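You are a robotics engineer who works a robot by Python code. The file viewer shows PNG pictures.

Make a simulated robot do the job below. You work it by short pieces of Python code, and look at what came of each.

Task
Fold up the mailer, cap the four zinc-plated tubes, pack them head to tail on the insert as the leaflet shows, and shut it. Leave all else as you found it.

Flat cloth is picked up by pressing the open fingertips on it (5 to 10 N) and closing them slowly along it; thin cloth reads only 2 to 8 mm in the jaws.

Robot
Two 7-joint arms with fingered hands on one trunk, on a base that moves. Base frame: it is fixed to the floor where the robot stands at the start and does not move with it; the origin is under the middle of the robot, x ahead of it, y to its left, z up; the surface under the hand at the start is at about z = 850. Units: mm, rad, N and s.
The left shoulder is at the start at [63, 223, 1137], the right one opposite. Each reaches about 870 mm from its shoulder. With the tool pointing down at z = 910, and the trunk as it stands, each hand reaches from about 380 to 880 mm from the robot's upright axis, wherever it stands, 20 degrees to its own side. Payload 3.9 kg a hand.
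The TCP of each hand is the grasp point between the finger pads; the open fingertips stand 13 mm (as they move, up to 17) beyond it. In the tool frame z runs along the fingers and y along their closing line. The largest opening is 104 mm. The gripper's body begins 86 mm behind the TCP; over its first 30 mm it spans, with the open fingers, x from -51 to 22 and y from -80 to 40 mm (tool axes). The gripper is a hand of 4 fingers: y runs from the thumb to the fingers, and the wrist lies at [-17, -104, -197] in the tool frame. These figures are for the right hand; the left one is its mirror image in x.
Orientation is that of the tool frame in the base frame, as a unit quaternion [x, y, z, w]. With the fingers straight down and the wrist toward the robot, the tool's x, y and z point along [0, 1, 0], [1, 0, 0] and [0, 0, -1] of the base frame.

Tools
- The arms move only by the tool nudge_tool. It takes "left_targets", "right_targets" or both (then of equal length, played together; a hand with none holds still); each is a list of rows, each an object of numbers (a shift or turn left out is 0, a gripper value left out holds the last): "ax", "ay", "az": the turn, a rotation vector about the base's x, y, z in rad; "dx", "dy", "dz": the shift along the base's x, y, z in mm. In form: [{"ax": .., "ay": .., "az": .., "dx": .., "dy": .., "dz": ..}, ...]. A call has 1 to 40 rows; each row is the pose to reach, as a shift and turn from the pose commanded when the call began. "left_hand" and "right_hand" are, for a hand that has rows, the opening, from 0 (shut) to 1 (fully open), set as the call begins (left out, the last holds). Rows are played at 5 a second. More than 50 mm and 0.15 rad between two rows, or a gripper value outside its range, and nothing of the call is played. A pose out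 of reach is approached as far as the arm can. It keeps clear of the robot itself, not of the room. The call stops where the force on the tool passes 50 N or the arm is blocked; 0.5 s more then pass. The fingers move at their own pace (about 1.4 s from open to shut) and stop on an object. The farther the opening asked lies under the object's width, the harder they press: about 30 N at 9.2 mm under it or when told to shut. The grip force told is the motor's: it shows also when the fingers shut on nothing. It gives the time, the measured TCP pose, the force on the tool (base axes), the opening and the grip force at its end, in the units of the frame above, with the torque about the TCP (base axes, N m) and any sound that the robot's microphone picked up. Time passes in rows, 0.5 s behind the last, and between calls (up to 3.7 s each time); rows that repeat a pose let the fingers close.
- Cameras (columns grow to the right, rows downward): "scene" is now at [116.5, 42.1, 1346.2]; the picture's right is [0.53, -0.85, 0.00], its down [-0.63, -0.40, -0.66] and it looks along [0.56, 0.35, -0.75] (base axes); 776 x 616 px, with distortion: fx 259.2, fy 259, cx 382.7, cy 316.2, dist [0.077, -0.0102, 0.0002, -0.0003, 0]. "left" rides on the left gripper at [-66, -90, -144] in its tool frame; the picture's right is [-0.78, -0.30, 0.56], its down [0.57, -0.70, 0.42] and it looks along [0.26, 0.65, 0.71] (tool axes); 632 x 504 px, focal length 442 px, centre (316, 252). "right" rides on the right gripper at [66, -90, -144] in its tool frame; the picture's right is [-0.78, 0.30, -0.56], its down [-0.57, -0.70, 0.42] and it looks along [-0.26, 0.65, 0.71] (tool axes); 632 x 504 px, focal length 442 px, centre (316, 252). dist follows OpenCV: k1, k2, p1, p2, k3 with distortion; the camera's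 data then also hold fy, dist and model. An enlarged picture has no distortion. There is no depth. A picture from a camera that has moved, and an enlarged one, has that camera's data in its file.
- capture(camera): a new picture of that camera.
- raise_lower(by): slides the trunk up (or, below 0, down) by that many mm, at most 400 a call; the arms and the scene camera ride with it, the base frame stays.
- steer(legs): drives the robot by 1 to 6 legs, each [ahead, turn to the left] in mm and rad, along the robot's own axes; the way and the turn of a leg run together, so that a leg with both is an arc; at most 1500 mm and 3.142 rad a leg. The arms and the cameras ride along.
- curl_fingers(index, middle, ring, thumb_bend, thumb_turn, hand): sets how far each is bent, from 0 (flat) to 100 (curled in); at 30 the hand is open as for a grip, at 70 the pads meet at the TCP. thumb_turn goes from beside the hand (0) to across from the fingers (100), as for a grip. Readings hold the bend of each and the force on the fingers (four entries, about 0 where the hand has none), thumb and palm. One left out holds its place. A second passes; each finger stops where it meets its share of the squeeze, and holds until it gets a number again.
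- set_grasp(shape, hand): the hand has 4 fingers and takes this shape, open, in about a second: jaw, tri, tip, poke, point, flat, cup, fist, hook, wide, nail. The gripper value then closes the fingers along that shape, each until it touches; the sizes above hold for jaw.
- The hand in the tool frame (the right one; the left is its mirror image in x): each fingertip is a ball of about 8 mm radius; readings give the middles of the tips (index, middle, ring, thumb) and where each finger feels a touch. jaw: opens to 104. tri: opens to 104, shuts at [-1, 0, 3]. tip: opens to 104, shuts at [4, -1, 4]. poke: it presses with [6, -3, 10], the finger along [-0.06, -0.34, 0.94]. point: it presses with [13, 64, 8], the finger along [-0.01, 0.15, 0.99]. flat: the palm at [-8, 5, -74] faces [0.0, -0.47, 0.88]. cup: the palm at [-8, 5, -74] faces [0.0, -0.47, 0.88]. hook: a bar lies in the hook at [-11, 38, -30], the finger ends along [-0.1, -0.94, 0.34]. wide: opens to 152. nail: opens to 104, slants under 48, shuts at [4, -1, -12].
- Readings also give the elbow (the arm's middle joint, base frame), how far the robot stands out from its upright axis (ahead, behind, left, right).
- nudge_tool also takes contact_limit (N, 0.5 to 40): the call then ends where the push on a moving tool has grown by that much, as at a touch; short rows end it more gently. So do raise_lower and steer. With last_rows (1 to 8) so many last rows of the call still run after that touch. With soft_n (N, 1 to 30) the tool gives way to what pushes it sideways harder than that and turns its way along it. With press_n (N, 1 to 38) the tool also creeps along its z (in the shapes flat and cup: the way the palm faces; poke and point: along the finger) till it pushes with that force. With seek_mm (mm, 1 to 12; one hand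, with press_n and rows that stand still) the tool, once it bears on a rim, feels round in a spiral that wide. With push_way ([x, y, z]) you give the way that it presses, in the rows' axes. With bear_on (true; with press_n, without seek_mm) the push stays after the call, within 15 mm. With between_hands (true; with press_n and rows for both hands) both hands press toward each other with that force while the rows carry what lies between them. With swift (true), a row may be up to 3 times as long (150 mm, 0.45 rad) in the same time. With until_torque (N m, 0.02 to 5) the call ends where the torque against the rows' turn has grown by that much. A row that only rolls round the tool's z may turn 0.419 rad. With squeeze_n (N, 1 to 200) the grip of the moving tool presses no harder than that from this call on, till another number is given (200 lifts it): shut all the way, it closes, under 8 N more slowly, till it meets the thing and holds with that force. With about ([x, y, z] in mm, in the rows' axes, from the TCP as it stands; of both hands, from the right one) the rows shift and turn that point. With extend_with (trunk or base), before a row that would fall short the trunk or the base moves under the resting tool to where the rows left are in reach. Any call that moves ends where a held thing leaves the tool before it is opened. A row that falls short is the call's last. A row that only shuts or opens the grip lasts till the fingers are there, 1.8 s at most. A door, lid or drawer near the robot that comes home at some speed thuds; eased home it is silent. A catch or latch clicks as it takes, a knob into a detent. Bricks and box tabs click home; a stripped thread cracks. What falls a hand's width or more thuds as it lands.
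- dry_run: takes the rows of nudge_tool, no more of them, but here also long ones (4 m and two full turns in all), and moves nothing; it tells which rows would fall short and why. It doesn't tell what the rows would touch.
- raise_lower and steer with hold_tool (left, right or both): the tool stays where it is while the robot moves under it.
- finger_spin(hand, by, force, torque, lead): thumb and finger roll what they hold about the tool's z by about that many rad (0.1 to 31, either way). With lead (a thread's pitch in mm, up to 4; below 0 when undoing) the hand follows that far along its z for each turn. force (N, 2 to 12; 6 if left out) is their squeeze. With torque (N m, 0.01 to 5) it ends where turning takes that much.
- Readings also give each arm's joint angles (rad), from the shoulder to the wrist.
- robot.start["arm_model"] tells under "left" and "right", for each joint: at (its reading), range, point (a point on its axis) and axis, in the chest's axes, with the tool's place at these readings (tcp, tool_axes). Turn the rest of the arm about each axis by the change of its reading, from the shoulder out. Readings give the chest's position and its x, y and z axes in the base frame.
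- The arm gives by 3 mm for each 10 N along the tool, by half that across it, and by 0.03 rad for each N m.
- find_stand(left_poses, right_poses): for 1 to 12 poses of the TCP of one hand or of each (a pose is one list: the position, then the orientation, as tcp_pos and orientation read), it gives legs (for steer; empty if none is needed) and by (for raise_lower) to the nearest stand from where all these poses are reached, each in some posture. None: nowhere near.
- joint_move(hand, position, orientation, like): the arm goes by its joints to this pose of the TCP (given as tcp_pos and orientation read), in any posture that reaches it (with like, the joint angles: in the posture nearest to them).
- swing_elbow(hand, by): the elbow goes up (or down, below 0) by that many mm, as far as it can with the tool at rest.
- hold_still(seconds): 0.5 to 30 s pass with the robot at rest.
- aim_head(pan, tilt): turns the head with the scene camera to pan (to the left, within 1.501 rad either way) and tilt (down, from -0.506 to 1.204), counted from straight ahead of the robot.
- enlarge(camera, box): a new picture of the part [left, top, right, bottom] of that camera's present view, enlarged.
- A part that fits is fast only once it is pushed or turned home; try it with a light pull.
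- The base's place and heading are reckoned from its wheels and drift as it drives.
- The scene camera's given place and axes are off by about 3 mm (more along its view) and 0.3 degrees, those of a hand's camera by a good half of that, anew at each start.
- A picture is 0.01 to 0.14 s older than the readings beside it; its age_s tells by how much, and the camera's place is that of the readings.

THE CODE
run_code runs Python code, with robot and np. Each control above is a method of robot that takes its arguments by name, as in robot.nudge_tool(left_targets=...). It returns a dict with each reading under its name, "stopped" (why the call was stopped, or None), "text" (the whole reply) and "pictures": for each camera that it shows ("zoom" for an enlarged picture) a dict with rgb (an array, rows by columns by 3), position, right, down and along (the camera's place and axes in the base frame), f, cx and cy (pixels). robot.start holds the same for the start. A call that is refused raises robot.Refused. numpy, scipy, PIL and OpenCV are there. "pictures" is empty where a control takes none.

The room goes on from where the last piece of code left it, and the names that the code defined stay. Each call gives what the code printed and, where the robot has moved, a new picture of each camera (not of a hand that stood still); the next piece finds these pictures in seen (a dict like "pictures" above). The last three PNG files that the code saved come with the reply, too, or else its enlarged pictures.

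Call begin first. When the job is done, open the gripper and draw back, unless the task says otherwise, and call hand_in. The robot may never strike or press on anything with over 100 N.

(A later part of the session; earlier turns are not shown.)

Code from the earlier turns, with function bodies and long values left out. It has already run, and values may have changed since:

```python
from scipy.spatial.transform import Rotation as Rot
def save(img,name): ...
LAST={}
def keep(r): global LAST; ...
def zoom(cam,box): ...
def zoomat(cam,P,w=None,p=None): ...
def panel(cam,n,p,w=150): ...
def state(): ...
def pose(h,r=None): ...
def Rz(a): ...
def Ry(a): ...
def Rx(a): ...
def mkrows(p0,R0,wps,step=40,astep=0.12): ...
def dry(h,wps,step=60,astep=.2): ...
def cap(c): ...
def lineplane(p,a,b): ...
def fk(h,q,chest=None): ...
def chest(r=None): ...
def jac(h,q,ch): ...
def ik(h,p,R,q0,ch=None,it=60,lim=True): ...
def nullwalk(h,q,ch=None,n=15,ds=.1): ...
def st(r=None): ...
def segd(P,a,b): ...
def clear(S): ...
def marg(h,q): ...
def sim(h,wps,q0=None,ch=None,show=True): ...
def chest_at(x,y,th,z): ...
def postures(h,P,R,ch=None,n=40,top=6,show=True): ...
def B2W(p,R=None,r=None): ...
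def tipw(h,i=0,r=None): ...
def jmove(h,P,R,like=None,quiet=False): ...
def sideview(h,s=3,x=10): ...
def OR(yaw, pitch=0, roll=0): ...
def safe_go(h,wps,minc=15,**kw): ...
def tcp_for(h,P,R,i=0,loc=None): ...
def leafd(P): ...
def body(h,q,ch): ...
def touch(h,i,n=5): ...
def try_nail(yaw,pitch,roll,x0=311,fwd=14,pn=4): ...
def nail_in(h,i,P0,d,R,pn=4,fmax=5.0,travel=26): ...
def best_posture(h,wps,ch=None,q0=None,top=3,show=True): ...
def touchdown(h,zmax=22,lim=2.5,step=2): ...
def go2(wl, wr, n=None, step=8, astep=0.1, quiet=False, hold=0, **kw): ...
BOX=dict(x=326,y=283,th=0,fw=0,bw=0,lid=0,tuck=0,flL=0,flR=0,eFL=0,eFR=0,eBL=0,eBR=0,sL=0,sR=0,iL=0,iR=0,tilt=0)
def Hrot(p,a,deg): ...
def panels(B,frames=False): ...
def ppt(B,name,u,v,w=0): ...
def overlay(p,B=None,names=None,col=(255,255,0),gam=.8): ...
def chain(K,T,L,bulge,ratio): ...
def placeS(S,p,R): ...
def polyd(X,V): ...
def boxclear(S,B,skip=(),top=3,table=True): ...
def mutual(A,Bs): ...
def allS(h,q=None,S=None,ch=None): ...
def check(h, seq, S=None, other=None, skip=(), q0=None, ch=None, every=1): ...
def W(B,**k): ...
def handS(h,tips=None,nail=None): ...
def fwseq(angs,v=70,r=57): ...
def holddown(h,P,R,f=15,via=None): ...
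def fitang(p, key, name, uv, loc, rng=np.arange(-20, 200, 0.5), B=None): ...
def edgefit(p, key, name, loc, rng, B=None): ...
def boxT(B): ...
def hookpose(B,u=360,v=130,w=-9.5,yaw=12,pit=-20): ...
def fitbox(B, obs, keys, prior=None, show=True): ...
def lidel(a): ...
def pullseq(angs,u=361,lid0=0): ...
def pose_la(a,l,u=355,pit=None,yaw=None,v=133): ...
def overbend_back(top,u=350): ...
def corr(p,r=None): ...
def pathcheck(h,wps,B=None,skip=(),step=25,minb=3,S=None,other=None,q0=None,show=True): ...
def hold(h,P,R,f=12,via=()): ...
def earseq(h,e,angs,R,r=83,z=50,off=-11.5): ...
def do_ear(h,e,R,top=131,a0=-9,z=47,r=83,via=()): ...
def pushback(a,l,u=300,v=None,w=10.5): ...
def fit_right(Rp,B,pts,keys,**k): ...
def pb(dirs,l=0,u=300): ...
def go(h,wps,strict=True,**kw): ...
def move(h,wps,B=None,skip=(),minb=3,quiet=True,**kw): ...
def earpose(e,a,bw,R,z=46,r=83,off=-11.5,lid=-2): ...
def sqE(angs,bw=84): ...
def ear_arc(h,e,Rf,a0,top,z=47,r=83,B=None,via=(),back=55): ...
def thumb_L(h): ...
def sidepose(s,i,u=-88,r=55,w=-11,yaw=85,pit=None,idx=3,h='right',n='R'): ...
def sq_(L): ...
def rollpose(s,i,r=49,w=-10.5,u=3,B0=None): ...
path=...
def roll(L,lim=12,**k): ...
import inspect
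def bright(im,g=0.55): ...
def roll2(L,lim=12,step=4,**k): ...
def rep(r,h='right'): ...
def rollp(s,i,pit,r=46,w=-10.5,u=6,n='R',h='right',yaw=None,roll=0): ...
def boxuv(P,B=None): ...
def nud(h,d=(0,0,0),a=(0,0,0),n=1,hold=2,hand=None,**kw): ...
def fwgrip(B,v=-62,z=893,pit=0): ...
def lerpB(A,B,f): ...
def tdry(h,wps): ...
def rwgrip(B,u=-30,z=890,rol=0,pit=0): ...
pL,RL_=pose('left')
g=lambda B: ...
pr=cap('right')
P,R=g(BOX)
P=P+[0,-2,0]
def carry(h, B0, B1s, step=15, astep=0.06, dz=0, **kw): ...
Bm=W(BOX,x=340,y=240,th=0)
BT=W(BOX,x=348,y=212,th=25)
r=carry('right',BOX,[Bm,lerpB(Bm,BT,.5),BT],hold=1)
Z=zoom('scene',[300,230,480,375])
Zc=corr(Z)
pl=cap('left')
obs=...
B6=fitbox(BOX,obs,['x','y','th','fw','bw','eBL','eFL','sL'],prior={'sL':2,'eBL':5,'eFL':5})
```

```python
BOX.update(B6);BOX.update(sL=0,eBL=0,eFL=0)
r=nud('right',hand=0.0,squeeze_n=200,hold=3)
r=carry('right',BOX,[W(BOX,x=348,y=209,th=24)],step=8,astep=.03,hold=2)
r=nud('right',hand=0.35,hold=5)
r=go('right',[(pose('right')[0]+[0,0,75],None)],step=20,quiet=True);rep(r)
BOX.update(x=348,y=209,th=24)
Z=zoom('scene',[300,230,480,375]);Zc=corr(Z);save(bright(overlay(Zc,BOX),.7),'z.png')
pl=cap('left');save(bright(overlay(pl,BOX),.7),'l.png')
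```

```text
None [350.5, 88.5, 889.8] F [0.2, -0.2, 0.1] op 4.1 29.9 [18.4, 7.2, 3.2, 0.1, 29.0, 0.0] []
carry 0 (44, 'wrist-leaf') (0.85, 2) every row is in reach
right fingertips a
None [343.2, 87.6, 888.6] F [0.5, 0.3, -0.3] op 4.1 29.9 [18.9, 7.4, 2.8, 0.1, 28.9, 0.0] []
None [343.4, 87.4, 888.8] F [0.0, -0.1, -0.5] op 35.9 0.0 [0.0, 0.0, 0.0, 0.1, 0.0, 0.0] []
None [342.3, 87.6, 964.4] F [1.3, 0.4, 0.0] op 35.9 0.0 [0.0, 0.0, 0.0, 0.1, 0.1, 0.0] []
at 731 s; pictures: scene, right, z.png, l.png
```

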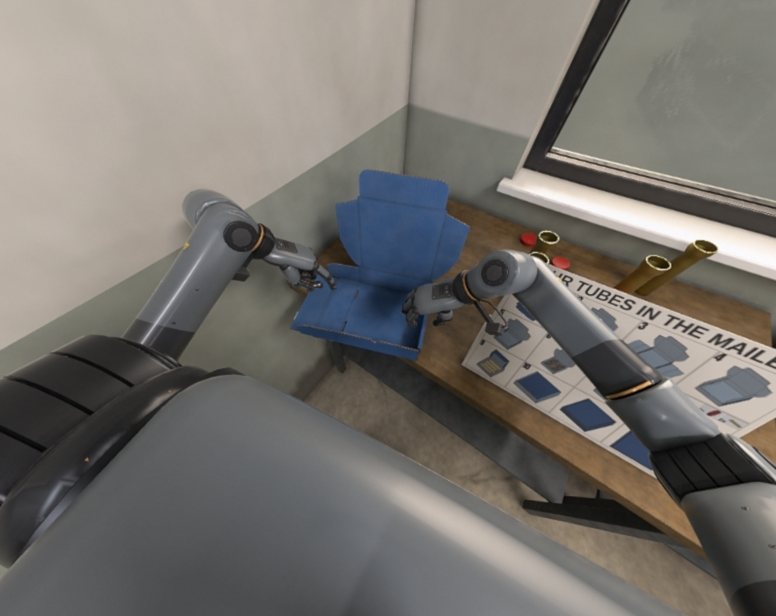

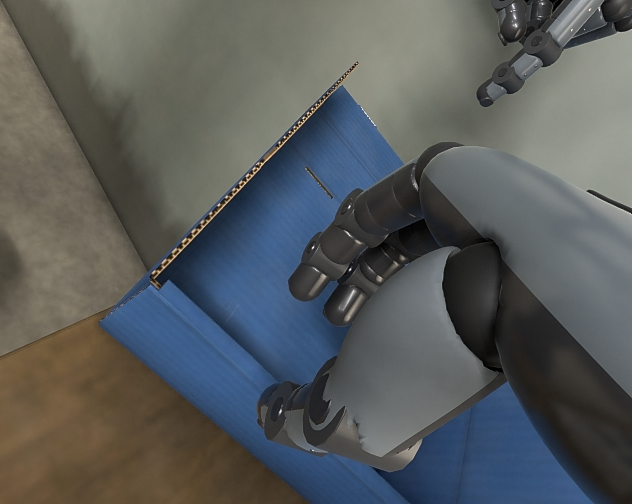

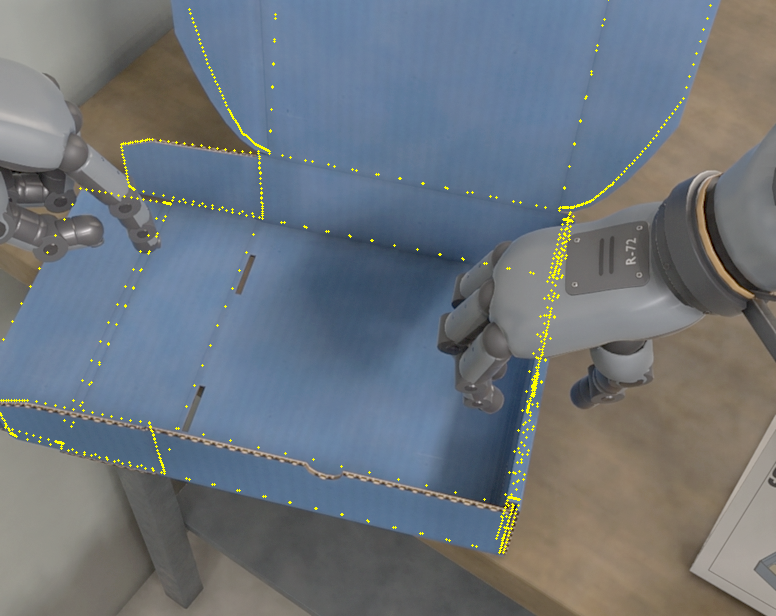

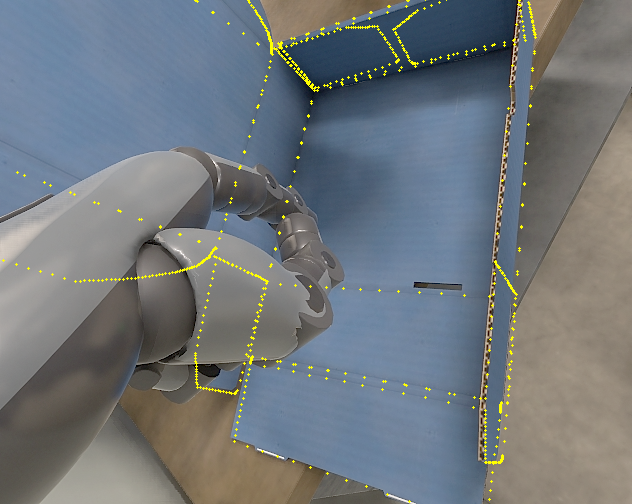

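```python
keep(robot.set_grasp(shape='point',hand='right'))
Rh=OR(92,-5,-5);Ph=ppt(BOX,'base',0,-25,0)
hold('right',Ph,Rh,f=18)
def earcheck(h,e,Rf,a0=-8,top=139,z=47,r=83):
    su=-1 if e[1]=='F' else 1;sv=1 if e[2]=='L' else -1
    sq=[]
    for a in list(np.arange(a0,top-5,24))+[top]:
        R=Rf(a) if callable(Rf) else Rf;Bq=W(BOX,**{e:a});sq.append((tcp_for(h,ppt(Bq,e,su*(110+z),sv*(110+r),-11.5),R),R,Bq))
    check(h,sq,skip=[('indexT',e),('indexD',e)])
print('FL');earcheck('left','eFL',lambda a:OR(np.interp(a,[0,139],[-5,-35]),0))
print('BL');earcheck('left','eBL',lambda a:OR(np.interp(a,[0,139],[-35,-35]),0))
```

```text
right box (-8, 'ringD-iR') other (137, 'indexD/indexT') room (63, 'wrist-leaf') marg (0.32, 7) e0
Traceback (most recent call last):
  File "code145", line 3, in <module>
    hold('right',Ph,Rh,f=18)
    ~~~~^^^^^^^^^^^^^^^^^^^^
  File "code81", line 28, in hold
    move(h,list(via)+[(Pt+[0,0,85],R),(Pt,R)],step=30)
    ~~~~^^^^^^^^^^^^^^^^^^^^^^^^^^^^^^^^^^^^^^^^^^^^^^
  File "code93", line 4, in move
    if not c['ok']:raise Exception('path not clear')
                   ^^^^^^^^^^^^^^^^^^^^^^^^^^^^^^^^^
Exception: path not clear
at 732 s; pictures: scene, right
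```

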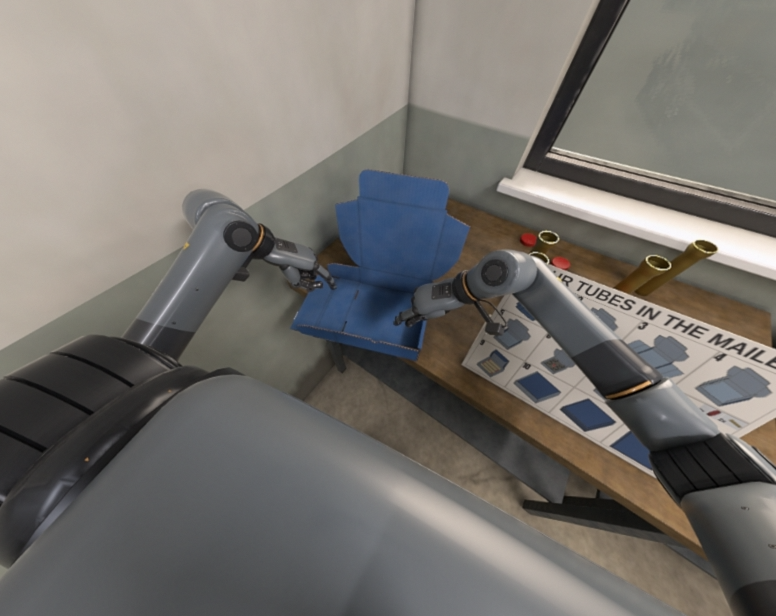

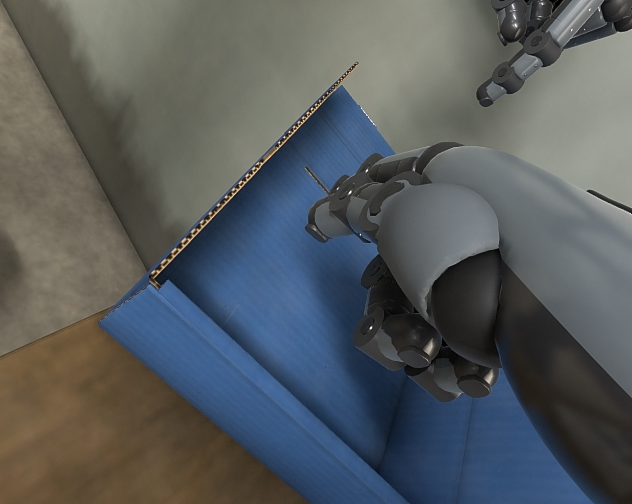

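```python
for v in(-25,-10):
  for pit in(-12,-20,-28):
    for rol in(-5,5):
        Rh=OR(92,pit,rol);Ph=ppt(BOX,'base',0,v,0);Pt=tcp_for('right',(Ph[0],Ph[1],859),Rh)
        print(v,pit,rol,end=' ');pathcheck('right',[(Pt+[0,0,95],Rh),(Pt,Rh)],skip=[('indexT','base'),('indexT','TABLE'),('indexD','base'),('indexD','TABLE')])
```

```text
-25 -12 -5 right box (-4, 'ringD-iR') other (134, 'indexP/indexT') room (80, 'wrist-leaf') marg (0.25, 7) e0
-25 -12 5 right box (-8, 'ringD-iR') other (137, 'indexD/indexT') room (52, 'wrist-leaf') marg (0.35, 7) e0
-25 -20 -5 right box (5, 'ringD-iR') other (129, 'indexP/indexT') room (88, 'wrist-leaf') marg (0.2, 7) e0
-25 -20 5 right box (0, 'ringD-iR') other (133, 'indexP/indexT') room (71, 'fore-leaf') marg (0.31, 7) e0
-25 -28 -5 right box (17, 'ringD-iR') other (125, 'indexP/indexT') room (90, 'wrist-leaf') marg (0.17, 7) e0
-25 -28 5 right box (9, 'ringD-iR') other (129, 'indexP/indexT') room (85, 'wrist-leaf') marg (0.3, 7) e0
-10 -12 -5 right box (11, 'ringD-iR') other (119, 'indexP/indexT') room (82, 'palm-table') marg (0.23, 7) e0
-10 -12 5 right box (7, 'ringD-iR') other (124, 'indexP/indexT') room (64, 'fore-leaf') marg (0.33, 7) e0
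-10 -20 -5 right box (20, 'ringD-iR') other (115, 'indexP/indexT') room (89, 'palm-table') marg (0.19, 7) e0
-10 -20 5 right box (15, 'ringD-iR') other (119, 'indexP/indexT') room (81, 'fore-leaf') marg (0.3, 7) e0
-10 -28 -5 right box (25, 'index2-base') other (110, 'indexP/indexT') room (90, 'wrist-leaf') marg (0.16, 7) e0
-10 -28 5 right box (24, 'ringD-iR') other (115, 'indexP/indexT') room (86, 'wrist-leaf') marg (0.29, 7) e0
at 732 s; pictures: none, as the robot has not moved
```

```python
Rh=OR(92,-18,-3);Ph=ppt(BOX,'base',0,-13,0)
hold('right',Ph,Rh,f=16)
def earcheck(h,e,Rf,a0=-8,top=139,z=47,r=83):
    su=-1 if e[1]=='F' else 1;sv=1 if e[2]=='L' else -1
    sq=[]
    for a in list(np.arange(a0,top-5,24))+[top]:
        R=Rf(a) if callable(Rf) else Rf;Bq=W(BOX,**{e:a});sq.append((tcp_for(h,ppt(Bq,e,su*(110+z),sv*(110+r),-11.5),R),R,Bq))
    check(h,sq,skip=[('indexT',e),('indexD',e)])
print('FL');earcheck('left','eFL',lambda a:OR(np.interp(a,[0,139],[-5,-35]),0))
print('BL');earcheck('left','eBL',lambda a:OR(np.interp(a,[0,139],[-35,-35]),0))
```

```text
right box (11, 'indexT-base') other (119, 'indexP/indexT') room (87, 'wrist-leaf') marg (0.22, 7) e0
hold [352.8 190.3 861.3] [-0.3, -3.9, 17.1]
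FL
0 [ 87 348 899] e0 (112, 'wristback-wall') (0.04, 4) [(13, 'index2-eFL'), (44, 'indexT-sL'), (45, 'indexT-iL')] (225, 'indexT/indexP')
1 [119 368 898] e0 (110, 'wristback-wall') (0.15, 4) [(13, 'index2-eFL'), (38, 'indexT-iL'), (38, 'indexT-tL')] (210, 'indexT/indexP')
2 [156 375 898] e0 (92, 'wristback-wall') (0.23, 4) [(13, 'index2-eFL'), (38, 'indexT-iL'), (38, 'indexT-sL')] (187, 'indexT/indexP')
3 [192 369 898] e0 (89, 'wristback-wall') (0.29, 4) [(13, 'index2-eFL'), (38, 'indexT-sL'), (44, 'indexT-TABLE')] (157, 'indexT/indexP')
4 [220 349 898] e0 (99, 'wristback-wall') (0.32, 4) [(12, 'index2-eFL'), (38, 'indexT-sL'), (39, 'indexT-base')] (123, 'indexT/indexP')
5 [237 321 898] e0 (113, 'palm-table') (0.31, 4) [(11, 'index2-eFL'), (38, 'indexT-base'), (39, 'thumbD-fw')] (89, 'indexT/indexP')
6 [239 287 898] e0 (112, 'palm-table') (0.27, 4) [(8, 'thumbT-eFL'), (20, 'thumb2-fw'), (38, 'indexT-base')] (65, 'indexT/indexP')
BL
0 [351 486 897] e0 (-53, 'wristback-wall') (0.22, 4) [(-53, 'wristback-WALL'), (8, 'index2-eBL'), (39, 'indexT-TABLE')] (228, 'indexT/indexP')
1 [318 474 899] e0 (-43, 'wristback-wall') (0.63, 6) [(-43, 'wristback-WALL'), (10, 'index2-eBL'), (39, 'indexT-iL')] (213, 'indexT/indexP')
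2 [293 449 902] e0 (-19, 'wristback-wall') (0.64, 6) [(-19, 'wristback-WALL'), (11, 'index2-eBL'), (41, 'indexT-iL')] (189, 'indexT/indexP')
3 [280 417 903] e0 (12, 'wristback-wall') (0.65, 6) [(12, 'wristback-WALL'), (13, 'index2-eBL'), (43, 'indexT-sL')] (158, 'indexT/indexP')
4 [281 382 904] e0 (47, 'wristback-wall') (0.59, 4) [(14, 'index2-eBL'), (44, 'indexT-sL'), (45, 'indexT-base')] (124, 'indexT/indexP')
5 [297 351 904] e0 (79, 'wristback-wall') (0.54, 4) [(14, 'index2-eBL'), (44, 'indexT-base'), (46, 'indexT-TABLE')] (91, 'indexT/indexP')
6 [327 327 903] e0 (105, 'wristback-wall') (0.57, 4) [(14, 'index2-eBL'), (42, 'indexT-base'), (45, 'indexT-TABLE')] (68, 'indexT/indexP')
at 738 s; pictures: scene, right
```

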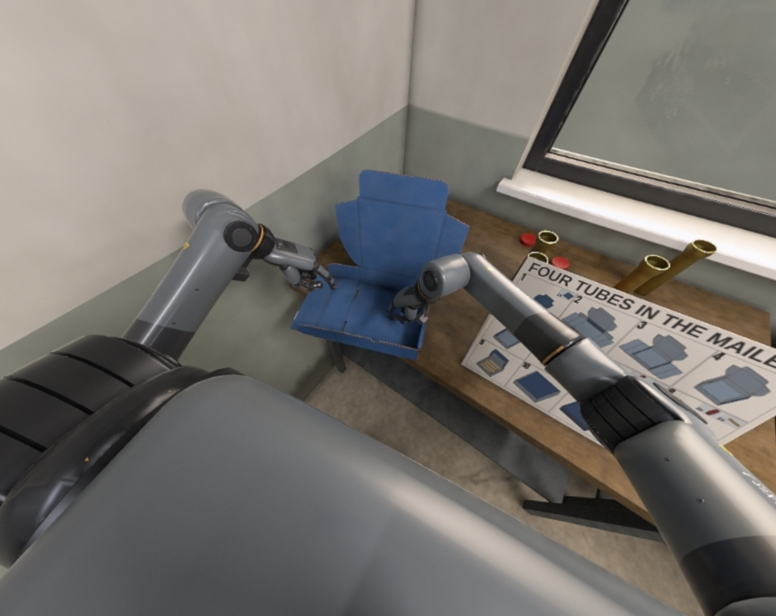

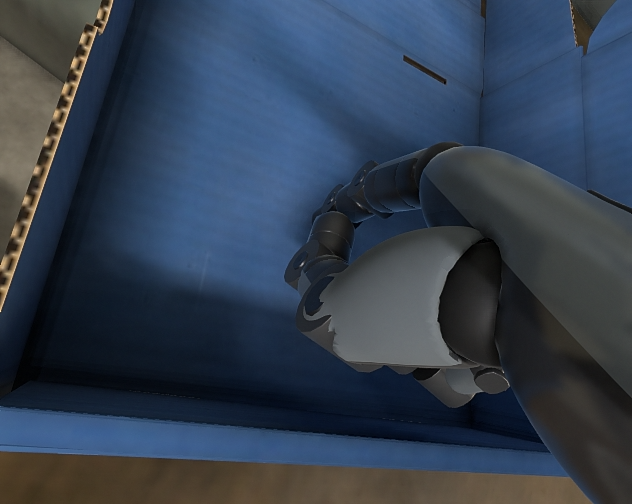

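```python
RfF=lambda a:OR(np.interp(a,[0,139],[-15,-38]),np.interp(a,[0,90],[-15,-5]))
RfB=lambda a:OR(np.interp(a,[0,50,139],[5,0,-30]),np.interp(a,[0,90],[-14,-5]))
print('FL');earcheck('left','eFL',RfF)
print('BL');earcheck('left','eBL',RfB,a0=-10)
```

```text
FL
0 [ 94 358 915] e0 (112, 'wristback-wall') (0.07, 4) [(9, 'index2-eFL'), (44, 'indexT-sL'), (45, 'indexT-iL')] (223, 'indexD/indexP')
1 [125 377 913] e0 (101, 'wristback-wall') (0.18, 4) [(9, 'index2-eFL'), (38, 'indexT-iL'), (38, 'indexT-tL')] (208, 'indexD/indexP')
2 [162 383 910] e0 (86, 'wristback-wall') (0.27, 4) [(10, 'index2-eFL'), (38, 'indexT-iL'), (38, 'indexT-sL')] (186, 'indexD/indexP')
3 [197 375 907] e0 (85, 'wristback-wall') (0.33, 4) [(11, 'index2-eFL'), (38, 'indexT-sL'), (44, 'indexT-TABLE')] (156, 'indexD/indexP')
4 [224 354 904] e0 (95, 'wristback-wall') (0.35, 4) [(12, 'index2-eFL'), (38, 'indexT-sL'), (39, 'indexT-base')] (123, 'indexT/indexP')
5 [240 325 904] e0 (116, 'palm-table') (0.34, 4) [(11, 'index2-eFL'), (38, 'indexT-base'), (40, 'indexT-TABLE')] (89, 'indexT/indexP')
6 [241 289 904] e0 (116, 'palm-table') (0.28, 4) [(10, 'index2-eFL'), (26, 'thumbD-fw'), (38, 'indexT-base')] (65, 'indexT/indexP')
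BL
0 [336 447 912] e0 (63, 'wrist-wall') (0.2, 4) [(9, 'index2-eBL'), (33, 'indexK-flL'), (39, 'indexT-TABLE')] (208, 'cam/indexK')
1 [303 437 913] e0 (69, 'wrist-wall') (0.63, 6) [(9, 'index2-eBL'), (39, 'indexT-iL'), (39, 'indexT-tL')] (209, 'thumbT/indexP')
2 [277 417 913] e0 (86, 'wrist-wall') (0.53, 4) [(10, 'index2-eBL'), (41, 'indexT-iL'), (41, 'indexT-sL')] (191, 'thumbT/indexP')
3 [264 390 912] e0 (105, 'wrist-wall') (0.43, 4) [(11, 'index2-eBL'), (43, 'indexT-sL'), (45, 'indexT-TABLE')] (161, 'indexT/indexP')
4 [266 364 910] e0 (117, 'wristback-wall') (0.39, 4) [(12, 'index2-eBL'), (44, 'indexT-sL'), (46, 'indexT-TABLE')] (127, 'indexT/indexP')
5 [285 340 910] e0 (119, 'palm-table') (0.41, 4) [(13, 'index2-eBL'), (44, 'indexT-base'), (46, 'indexT-TABLE')] (93, 'indexT/indexP')
6 [324 322 908] e0 (117, 'palm-table') (0.52, 4) [(12, 'index2-eBL'), (42, 'indexT-base'), (45, 'indexT-TABLE')] (68, 'indexT/indexP')
at 738 s; pictures: none, as the robot has not moved
```

```python
ear_arc('left','eFL',RfF,-9,139)
BOX.update(eFL=95)
Z=zoom('scene',[280,230,460,375]);Zc=corr(Z);save(bright(overlay(Zc,BOX),.7),'z.png')
```

```text
left box (13, 'indexD-eFL') other (155, 'indexT/indexK') room (112, 'wristback-wall') marg (0.0, 4) e0
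eFL top None [0.5, 0.0, 0.0, 0.0, 0.0, 0.0]
at 754 s; pictures: scene, right, left, z.png
```

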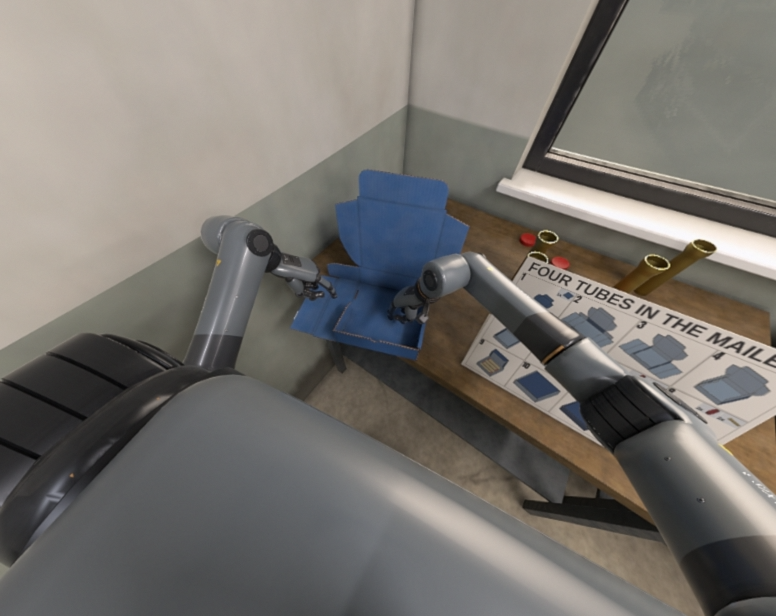

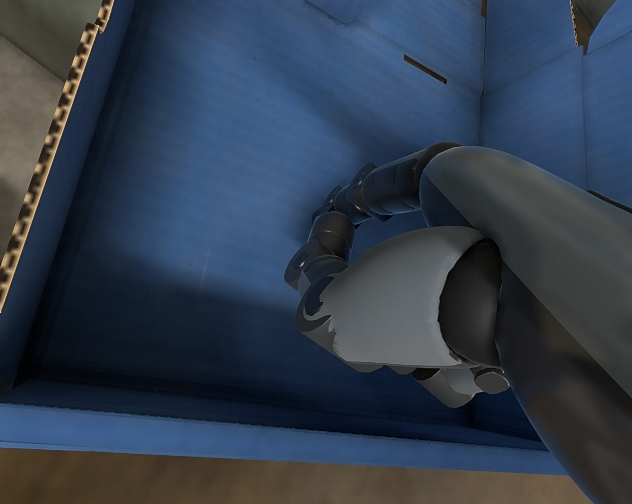

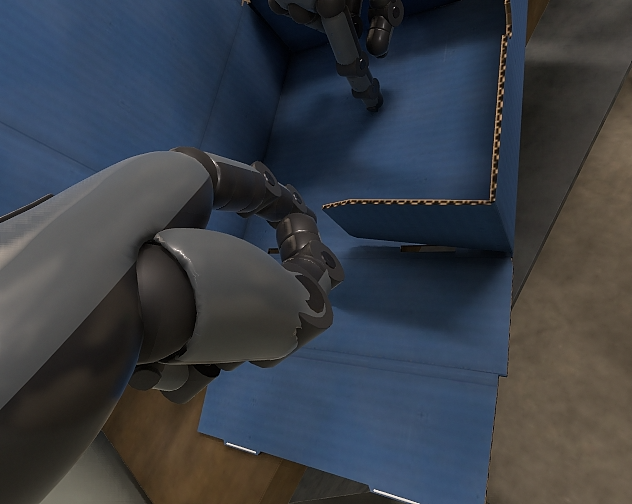

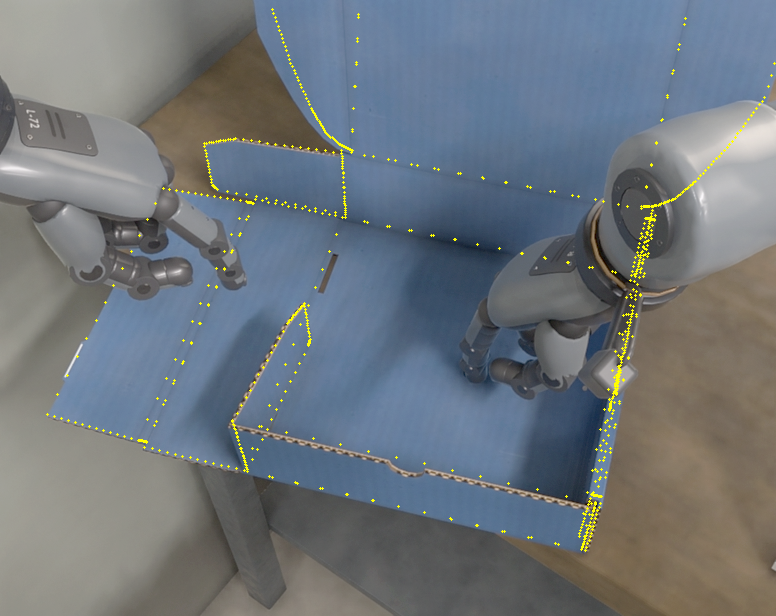

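```python
Z=zoom('scene',[310,150,490,295]);Zc=corr(Z);save(bright(overlay(Zc,W(BOX,lid=-8)),.7),'z.png')
sc=corr(cap('scene'))
B6=fitbox(BOX,[(sc,'flL',(365,161),(336,204)),(sc,'flR',(365,-161),(468.5,225)),(sc,'tuck',(392.5,98),(359,197)),(sc,'tuck',(392.5,-98),(446,209))],['lid'])
BOX.update(lid=B6['lid'])
earcheck('left','eBL',RfB,a0=-10)
```

```text
{'lid': 0.4} res [-1.9 -1.7  3.2  0.7  0.8 -1.5 -1.7  1.4]
0 [336 447 912] e0 (63, 'wrist-wall') (0.33, 6) [(9, 'index2-eBL'), (29, 'palm-flL'), (39, 'indexT-TABLE')] (207, 'cam/indexK')
1 [303 437 913] e0 (69, 'wrist-wall') (0.47, 6) [(9, 'index2-eBL'), (39, 'indexT-iL'), (39, 'indexT-tL')] (209, 'thumbT/indexP')
2 [277 417 913] e0 (86, 'wrist-wall') (0.48, 6) [(10, 'index2-eBL'), (41, 'indexT-iL'), (41, 'indexT-sL')] (191, 'thumbT/indexP')
3 [264 390 912] e0 (105, 'wrist-wall') (0.45, 4) [(11, 'index2-eBL'), (43, 'indexT-sL'), (45, 'indexT-TABLE')] (161, 'indexT/indexP')
4 [266 364 910] e0 (117, 'wristback-wall') (0.41, 4) [(12, 'index2-eBL'), (36, 'indexT-eFL'), (44, 'indexT-sL')] (127, 'indexT/indexP')
5 [285 340 910] e0 (119, 'palm-table') (0.43, 4) [(13, 'index2-eBL'), (29, 'thumbT-eFL'), (44, 'indexT-base')] (94, 'indexT/indexP')
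6 [324 322 908] e0 (117, 'palm-table') (0.49, 6) [(12, 'index2-eBL'), (33, 'thumbD-eFL'), (35, 'ringK-flL')] (68, 'indexT/indexP')
at 754 s; pictures: z.png
```

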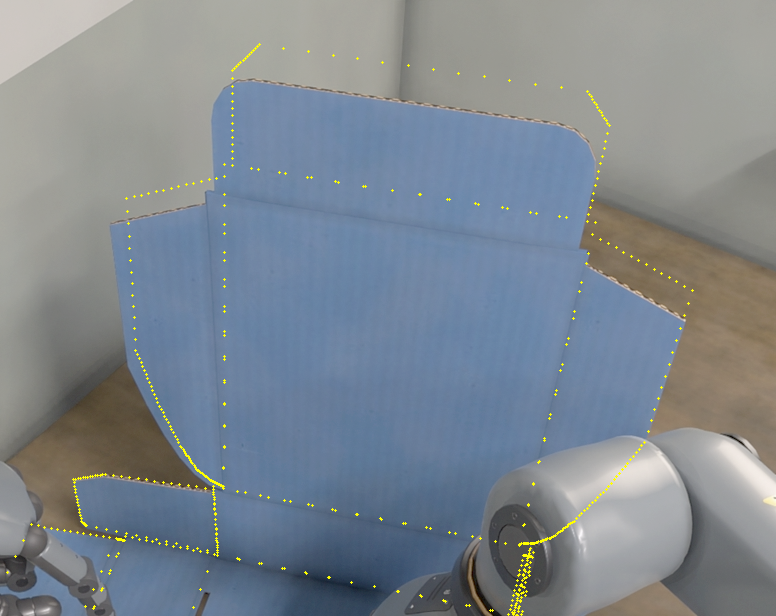

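```python
ear_arc('left','eBL',RfB,-10,139)
BOX.update(eBL=95)
Z=zoom('scene',[280,230,460,375]);Zc=corr(Z);save(bright(overlay(Zc,BOX),.7),'z.png')
```

```text
left box (12, 'thumbT-eBL') other (143, 'indexT/indexP') room (63, 'wrist-wall') marg (0.31, 6) e0
eBL top None [0.7, 0.0, 0.1, 0.0, 0.0, 0.0]
at 768 s; pictures: scene, left, z.png
```

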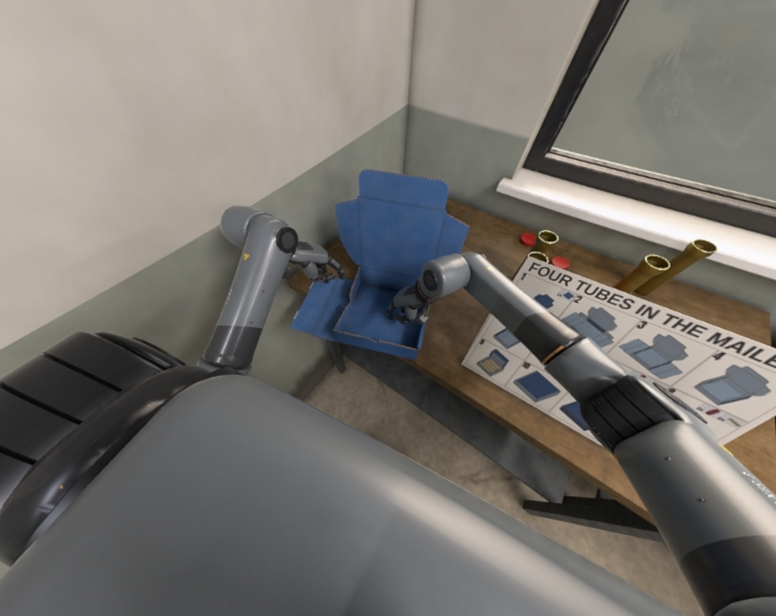

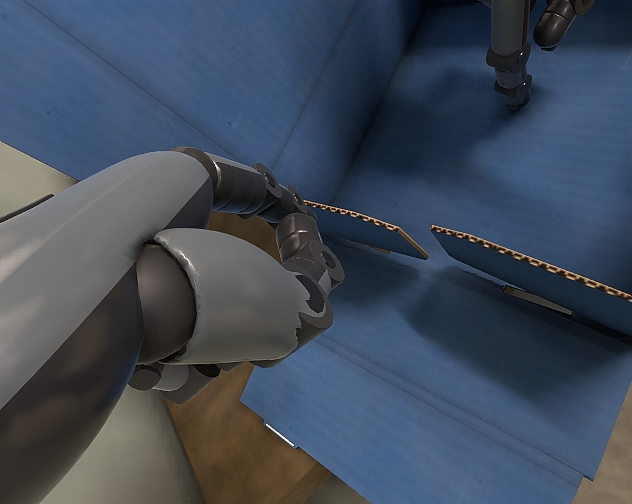

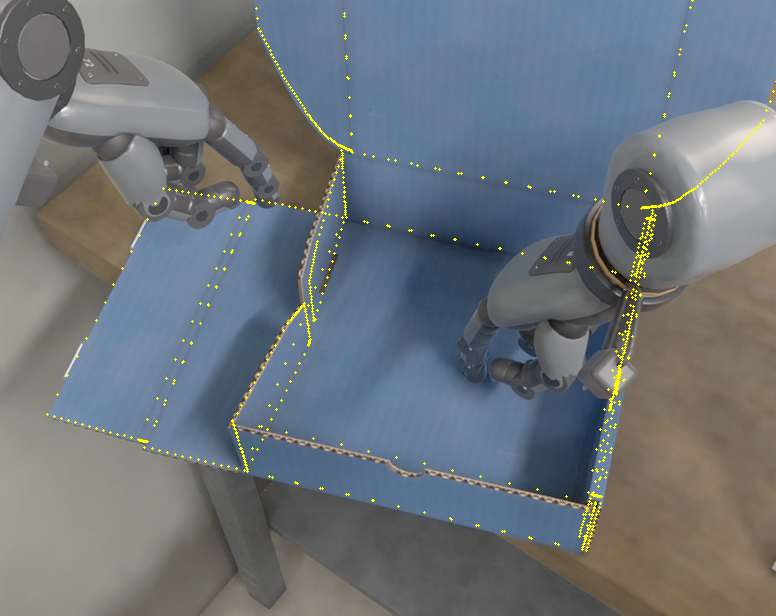

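```python
BOX.update(eBL=92)
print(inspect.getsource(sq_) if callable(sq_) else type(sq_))
print(type(path),path if not callable(path) else '')
move('left',[((200,390,975),OR(-15,0))],step=30)
thumb_L('left')
def sideL(s,i,u=-86,r=55,w=-11,yaw=None,pit=None):
    B=W(BOX,sL=s,iL=i)
    pit=float(np.interp(s+i,[0,90,180],[22,5,-10])) if pit is None else pit
    yaw=float(np.interp(s+i,[0,50,100,150],[-14,-22,-45,-55])) if yaw is None else yaw
    R=OR(yaw,pit)
    return tcp_for('left',ppt(B,'iL',u,187.5+r,w),R,3),R,B
sq=[sideL(0,0,u=-135,w=-15),sideL(0,0,w=-15)]+[sideL(s,i) for s,i in[(0,0),(10,5),(22,10),(35,15),(50,18),(65,22),(80,25),(90,30),(90,45),(90,60),(90,75)]]
sq=[(sq[0][0]+[0,0,90],sq[0][1],BOX)]+sq
check('left',sq,skip=[('thumbT','iL')]);print(tdry('left',[s[:2] for s in sq]))
```

```text
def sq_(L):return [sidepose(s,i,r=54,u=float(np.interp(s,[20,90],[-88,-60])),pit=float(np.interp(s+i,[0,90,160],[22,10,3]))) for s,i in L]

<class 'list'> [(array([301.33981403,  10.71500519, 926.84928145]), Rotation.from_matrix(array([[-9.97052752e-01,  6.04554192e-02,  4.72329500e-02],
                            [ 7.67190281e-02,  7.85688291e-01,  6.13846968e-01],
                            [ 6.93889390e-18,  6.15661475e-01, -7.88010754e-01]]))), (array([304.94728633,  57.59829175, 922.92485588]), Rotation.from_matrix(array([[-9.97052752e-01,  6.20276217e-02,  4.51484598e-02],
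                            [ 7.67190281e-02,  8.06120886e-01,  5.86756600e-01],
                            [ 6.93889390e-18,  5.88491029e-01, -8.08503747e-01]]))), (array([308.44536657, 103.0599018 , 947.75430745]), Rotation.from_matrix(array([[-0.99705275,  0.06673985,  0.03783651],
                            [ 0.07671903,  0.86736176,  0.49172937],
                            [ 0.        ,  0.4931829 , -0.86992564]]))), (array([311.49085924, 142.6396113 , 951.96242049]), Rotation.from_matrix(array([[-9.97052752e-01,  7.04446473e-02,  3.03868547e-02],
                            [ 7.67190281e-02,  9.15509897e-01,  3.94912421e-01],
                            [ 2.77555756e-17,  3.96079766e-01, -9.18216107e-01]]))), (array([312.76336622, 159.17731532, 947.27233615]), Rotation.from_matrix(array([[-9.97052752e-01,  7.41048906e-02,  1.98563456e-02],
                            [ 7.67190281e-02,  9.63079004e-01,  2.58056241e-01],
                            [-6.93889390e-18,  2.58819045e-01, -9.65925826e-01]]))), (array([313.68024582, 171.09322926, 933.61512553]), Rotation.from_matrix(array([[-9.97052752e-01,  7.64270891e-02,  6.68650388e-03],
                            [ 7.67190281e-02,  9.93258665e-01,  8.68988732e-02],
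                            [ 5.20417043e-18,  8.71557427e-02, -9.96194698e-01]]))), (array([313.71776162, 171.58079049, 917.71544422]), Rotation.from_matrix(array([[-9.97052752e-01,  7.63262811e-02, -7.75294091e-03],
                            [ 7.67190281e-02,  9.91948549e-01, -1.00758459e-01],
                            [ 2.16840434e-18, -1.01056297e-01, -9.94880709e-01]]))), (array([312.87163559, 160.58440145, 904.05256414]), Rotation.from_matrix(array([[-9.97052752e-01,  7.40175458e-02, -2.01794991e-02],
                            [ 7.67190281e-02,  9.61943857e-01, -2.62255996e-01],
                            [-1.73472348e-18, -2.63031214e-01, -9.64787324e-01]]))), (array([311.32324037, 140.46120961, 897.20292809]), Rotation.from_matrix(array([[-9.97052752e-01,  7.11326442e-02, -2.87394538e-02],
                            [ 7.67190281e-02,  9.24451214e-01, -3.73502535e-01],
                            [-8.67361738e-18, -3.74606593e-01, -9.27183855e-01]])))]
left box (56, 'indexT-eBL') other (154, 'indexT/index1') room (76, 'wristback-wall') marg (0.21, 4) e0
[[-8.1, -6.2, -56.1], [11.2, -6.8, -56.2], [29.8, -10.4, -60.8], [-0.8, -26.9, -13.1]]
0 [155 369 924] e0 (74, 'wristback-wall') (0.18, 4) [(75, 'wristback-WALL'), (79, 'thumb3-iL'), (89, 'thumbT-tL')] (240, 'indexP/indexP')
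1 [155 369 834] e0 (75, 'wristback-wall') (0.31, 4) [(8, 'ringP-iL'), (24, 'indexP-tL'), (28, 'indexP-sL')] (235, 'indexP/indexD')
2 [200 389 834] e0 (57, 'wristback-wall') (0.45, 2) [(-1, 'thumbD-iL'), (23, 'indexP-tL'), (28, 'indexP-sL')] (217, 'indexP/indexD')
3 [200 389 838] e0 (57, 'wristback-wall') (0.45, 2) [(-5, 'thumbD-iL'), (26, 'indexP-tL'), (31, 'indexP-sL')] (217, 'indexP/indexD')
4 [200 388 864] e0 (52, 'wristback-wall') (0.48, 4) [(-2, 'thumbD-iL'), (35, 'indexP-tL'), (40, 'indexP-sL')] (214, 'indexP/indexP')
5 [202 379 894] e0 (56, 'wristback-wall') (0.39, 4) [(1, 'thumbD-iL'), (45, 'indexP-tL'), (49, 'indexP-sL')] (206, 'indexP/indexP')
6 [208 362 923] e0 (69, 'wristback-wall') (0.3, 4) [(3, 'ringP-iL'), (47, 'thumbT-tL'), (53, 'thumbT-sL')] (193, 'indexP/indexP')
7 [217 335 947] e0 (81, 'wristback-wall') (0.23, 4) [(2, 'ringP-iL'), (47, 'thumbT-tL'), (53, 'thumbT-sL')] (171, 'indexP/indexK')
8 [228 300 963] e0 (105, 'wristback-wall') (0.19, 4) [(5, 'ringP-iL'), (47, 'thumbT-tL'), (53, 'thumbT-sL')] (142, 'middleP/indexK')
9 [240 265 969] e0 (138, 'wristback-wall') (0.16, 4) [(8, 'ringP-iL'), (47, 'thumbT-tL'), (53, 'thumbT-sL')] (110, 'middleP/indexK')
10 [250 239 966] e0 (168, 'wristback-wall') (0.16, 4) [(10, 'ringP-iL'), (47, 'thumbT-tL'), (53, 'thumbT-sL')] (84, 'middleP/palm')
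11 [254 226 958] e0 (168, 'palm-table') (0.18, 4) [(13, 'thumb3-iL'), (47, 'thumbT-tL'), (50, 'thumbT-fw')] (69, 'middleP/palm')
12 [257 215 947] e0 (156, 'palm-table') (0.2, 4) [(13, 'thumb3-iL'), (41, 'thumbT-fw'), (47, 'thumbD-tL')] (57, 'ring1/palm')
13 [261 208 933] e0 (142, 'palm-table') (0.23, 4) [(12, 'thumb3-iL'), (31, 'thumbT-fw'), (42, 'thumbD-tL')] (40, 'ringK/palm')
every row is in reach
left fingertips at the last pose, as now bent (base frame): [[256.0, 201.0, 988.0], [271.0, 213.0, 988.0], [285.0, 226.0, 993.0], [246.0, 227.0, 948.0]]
at 776 s; pictures: scene, right, left
```

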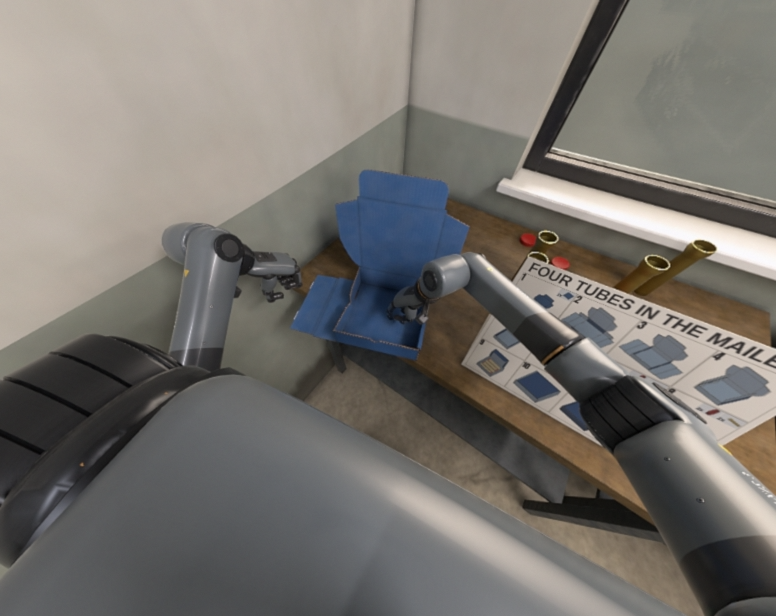

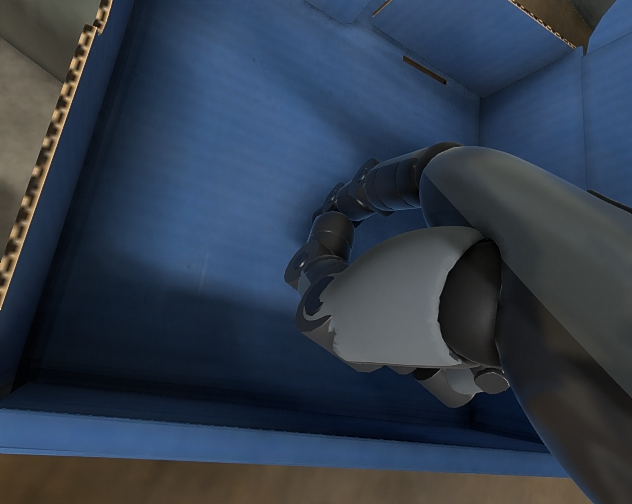

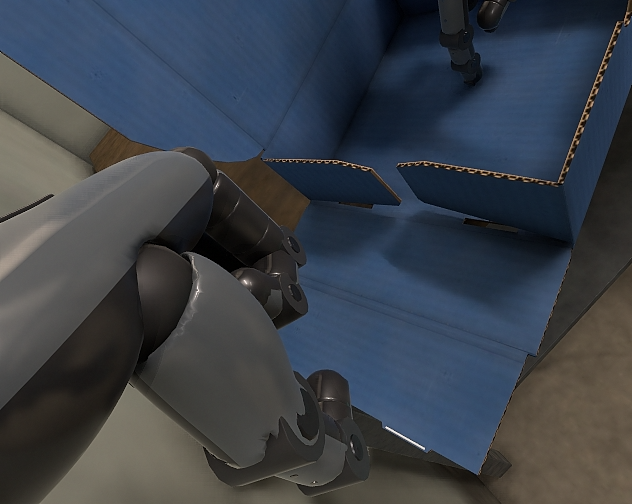

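```python
print(LAST['left_shape'],LAST['left_bend'])
SLn=handS('left',nail=True);print([(n,p.round()) for n,p,r in SLn if n.startswith('thumb')])
def sideL(s,i,u=None,r=56,w=-11,yaw=None,pit=None):
    B=W(BOX,sL=s,iL=i);u=float(np.interp(s,[20,90],[-88,-62])) if u is None else u
    pit=float(np.interp(s+i,[0,90,180],[20,8,0])) if pit is None else pit
    yaw=float(np.interp(s+i,[0,40,90,150],[-18,-30,-52,-60])) if yaw is None else yaw
    R=OR(yaw,pit)
    return tcp_for('left',ppt(B,'iL',u,187.5+r,w),R,3),R,B
sq=[sideL(0,0,u=-125,r=75,w=-15),sideL(0,0,w=-15)]+[sideL(s,i) for s,i in[(0,0),(10,5),(22,10),(35,15),(50,18),(65,22),(80,25),(90,30),(90,45),(90,60)]]
sq=[(sq[0][0]+[0,0,90],sq[0][1],BOX)]+sq
check('left',sq,S=SLn,skip=[('thumbT','iL')]);print(tdry('left',[s[:2] for s in sq])[:80])
```

```text
fingers [100.0, 100.0, 100.0, 46.0, 100.0]
[('thumbK', array([-12., -28., -98.])), ('thumb1', array([-10., -34., -82.])), ('thumb1', array([ -9., -41., -67.])), ('thumbP', array([ -7., -47., -51.])), ('thumb2', array([ -5., -48., -34.])), ('thumbD', array([ -3., -49., -17.])), ('thumb3', array([ -2., -38., -15.])), ('thumbT', array([ -1., -27., -13.]))]
0 [156 390 923] e0 (42, 'wristback-wall') (0.21, 4) [(42, 'wristback-WALL'), (72, 'thumb3-iL'), (99, 'thumbT-tL')] (252, 'indexP/indexP')
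1 [156 390 833] e0 (42, 'wristback-wall') (0.39, 4) [(8, 'middleP-iL'), (38, 'indexP-tL'), (42, 'wristback-WALL')] (247, 'indexP/indexD')
2 [197 387 833] e0 (46, 'wristback-wall') (0.48, 2) [(-1, 'thumb2-iL'), (22, 'indexP-tL'), (27, 'indexP-sL')] (217, 'indexP/indexD')
3 [197 387 837] e0 (46, 'wristback-wall') (0.48, 2) [(-1, 'thumb2-iL'), (24, 'indexP-tL'), (29, 'indexP-sL')] (217, 'indexP/indexD')
4 [196 385 864] e0 (37, 'wristback-wall') (0.52, 4) [(1, 'thumb2-iL'), (33, 'indexP-tL'), (37, 'wristback-WALL')] (213, 'indexP/indexP')
5 [199 375 895] e0 (34, 'wristback-wall') (0.44, 4) [(5, 'thumb2-iL'), (34, 'wristback-WALL'), (44, 'indexP-tL')] (206, 'indexP/indexP')
6 [209 359 924] e0 (38, 'wristback-wall') (0.38, 4) [(7, 'ringP-iL'), (38, 'wristback-WALL'), (48, 'thumbT-tL')] (192, 'indexP/indexP')
7 [222 333 949] e0 (51, 'wristback-wall') (0.33, 4) [(7, 'middleD-iL'), (48, 'thumbT-tL'), (51, 'wristback-WALL')] (169, 'indexP/indexK')
8 [238 302 966] e0 (76, 'wristback-wall') (0.29, 6) [(9, 'middleD-iL'), (48, 'thumbT-tL'), (54, 'thumbT-sL')] (138, 'middleP/indexK')
9 [256 270 972] e0 (109, 'wristback-wall') (0.27, 4) [(13, 'thumb3-iL'), (48, 'thumbT-tL'), (54, 'thumbT-sL')] (105, 'middleP/indexK')
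10 [270 245 969] e0 (136, 'wristback-wall') (0.27, 4) [(12, 'thumb3-iL'), (46, 'thumbD-tL'), (52, 'thumbD-sL')] (79, 'middleP/palm')
11 [275 232 962] e0 (152, 'wristback-wall') (0.28, 4) [(11, 'thumb3-iL'), (41, 'thumbD-tL'), (47, 'thumbD-sL')] (63, 'middleP/palm')
12 [279 221 951] e0 (158, 'palm-table') (0.3, 4) [(9, 'thumb3-iL'), (36, 'thumbD-tL'), (42, 'thumbD-sL')] (48, 'middleP/palm')
every row is in reach
left fingertips at the last pose, as now bent (base frame)
at 776 s; pictures: scene
```

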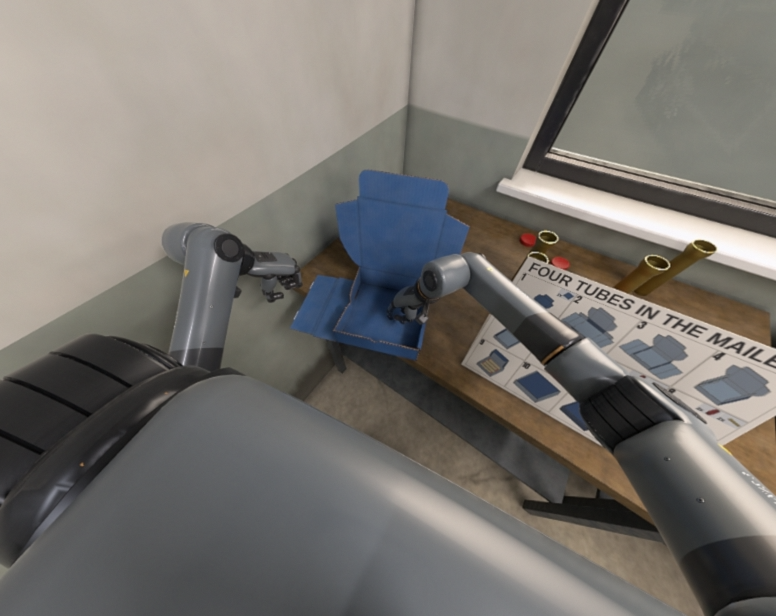

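```python
def sideL(s,i,u=None,r=57,w=-11,yaw=None,pit=None):
    B=W(BOX,sL=s,iL=i);u=float(np.interp(s,[20,90],[-90,-62])) if u is None else u
    pit=float(np.interp(s+i,[0,90,180],[20,8,0])) if pit is None else pit
    yaw=float(np.interp(s+i,[0,40,90,150],[-17,-28,-50,-60])) if yaw is None else yaw
    R=OR(yaw,pit)
    return tcp_for('left',ppt(B,'iL',u,187.5+r,w),R,3),R,B
s0=sideL(0,0,u=-130,r=72,w=-16);s1=sideL(0,0,w=-16)
r=go('left',[(s0[0]+[0,0,90],s0[1]),s0[:2]],step=25,quiet=True);rep(r,'left')
r=go('left',[s1[:2]],step=6,quiet=True,contact_limit=3);rep(r,'left')
Z=zoom('scene',[260,240,440,385]);save(bright(Z['rgb'],.7),'z0.png')
if not r['stopped']:
    r=go('left',[sideL(s,i)[:2] for s,i in[(0,0),(10,5),(22,10)]],step=7,hold=1,quiet=True,contact_limit=6);rep(r,'left')
Z=zoom('scene',[260,240,440,385]);Zc=corr(Z);save(bright(overlay(Zc,W(BOX,sL=22,iL=10)),.7),'z.png')
```

```text
None [154.4, 384.8, 830.7] F [0.0, 0.1, 0.3] op 34.1 0.1 [0.1, 0.0, 0.0, 0.0, 0.1, 0.0] []
None [194.5, 389.9, 830.5] F [-0.2, -0.1, 0.2] op 34.1 0.0 [0.0, 0.0, 0.1, 0.0, 0.0, 0.0] []
None [195.2, 374.3, 895.9] F [0.3, 0.0, -1.9] op 34.7 0.6 [0.0, 0.0, 0.0, 0.0, 1.5, 0.0] []
at 783 s; pictures: scene, left, z0.png, z.png
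```

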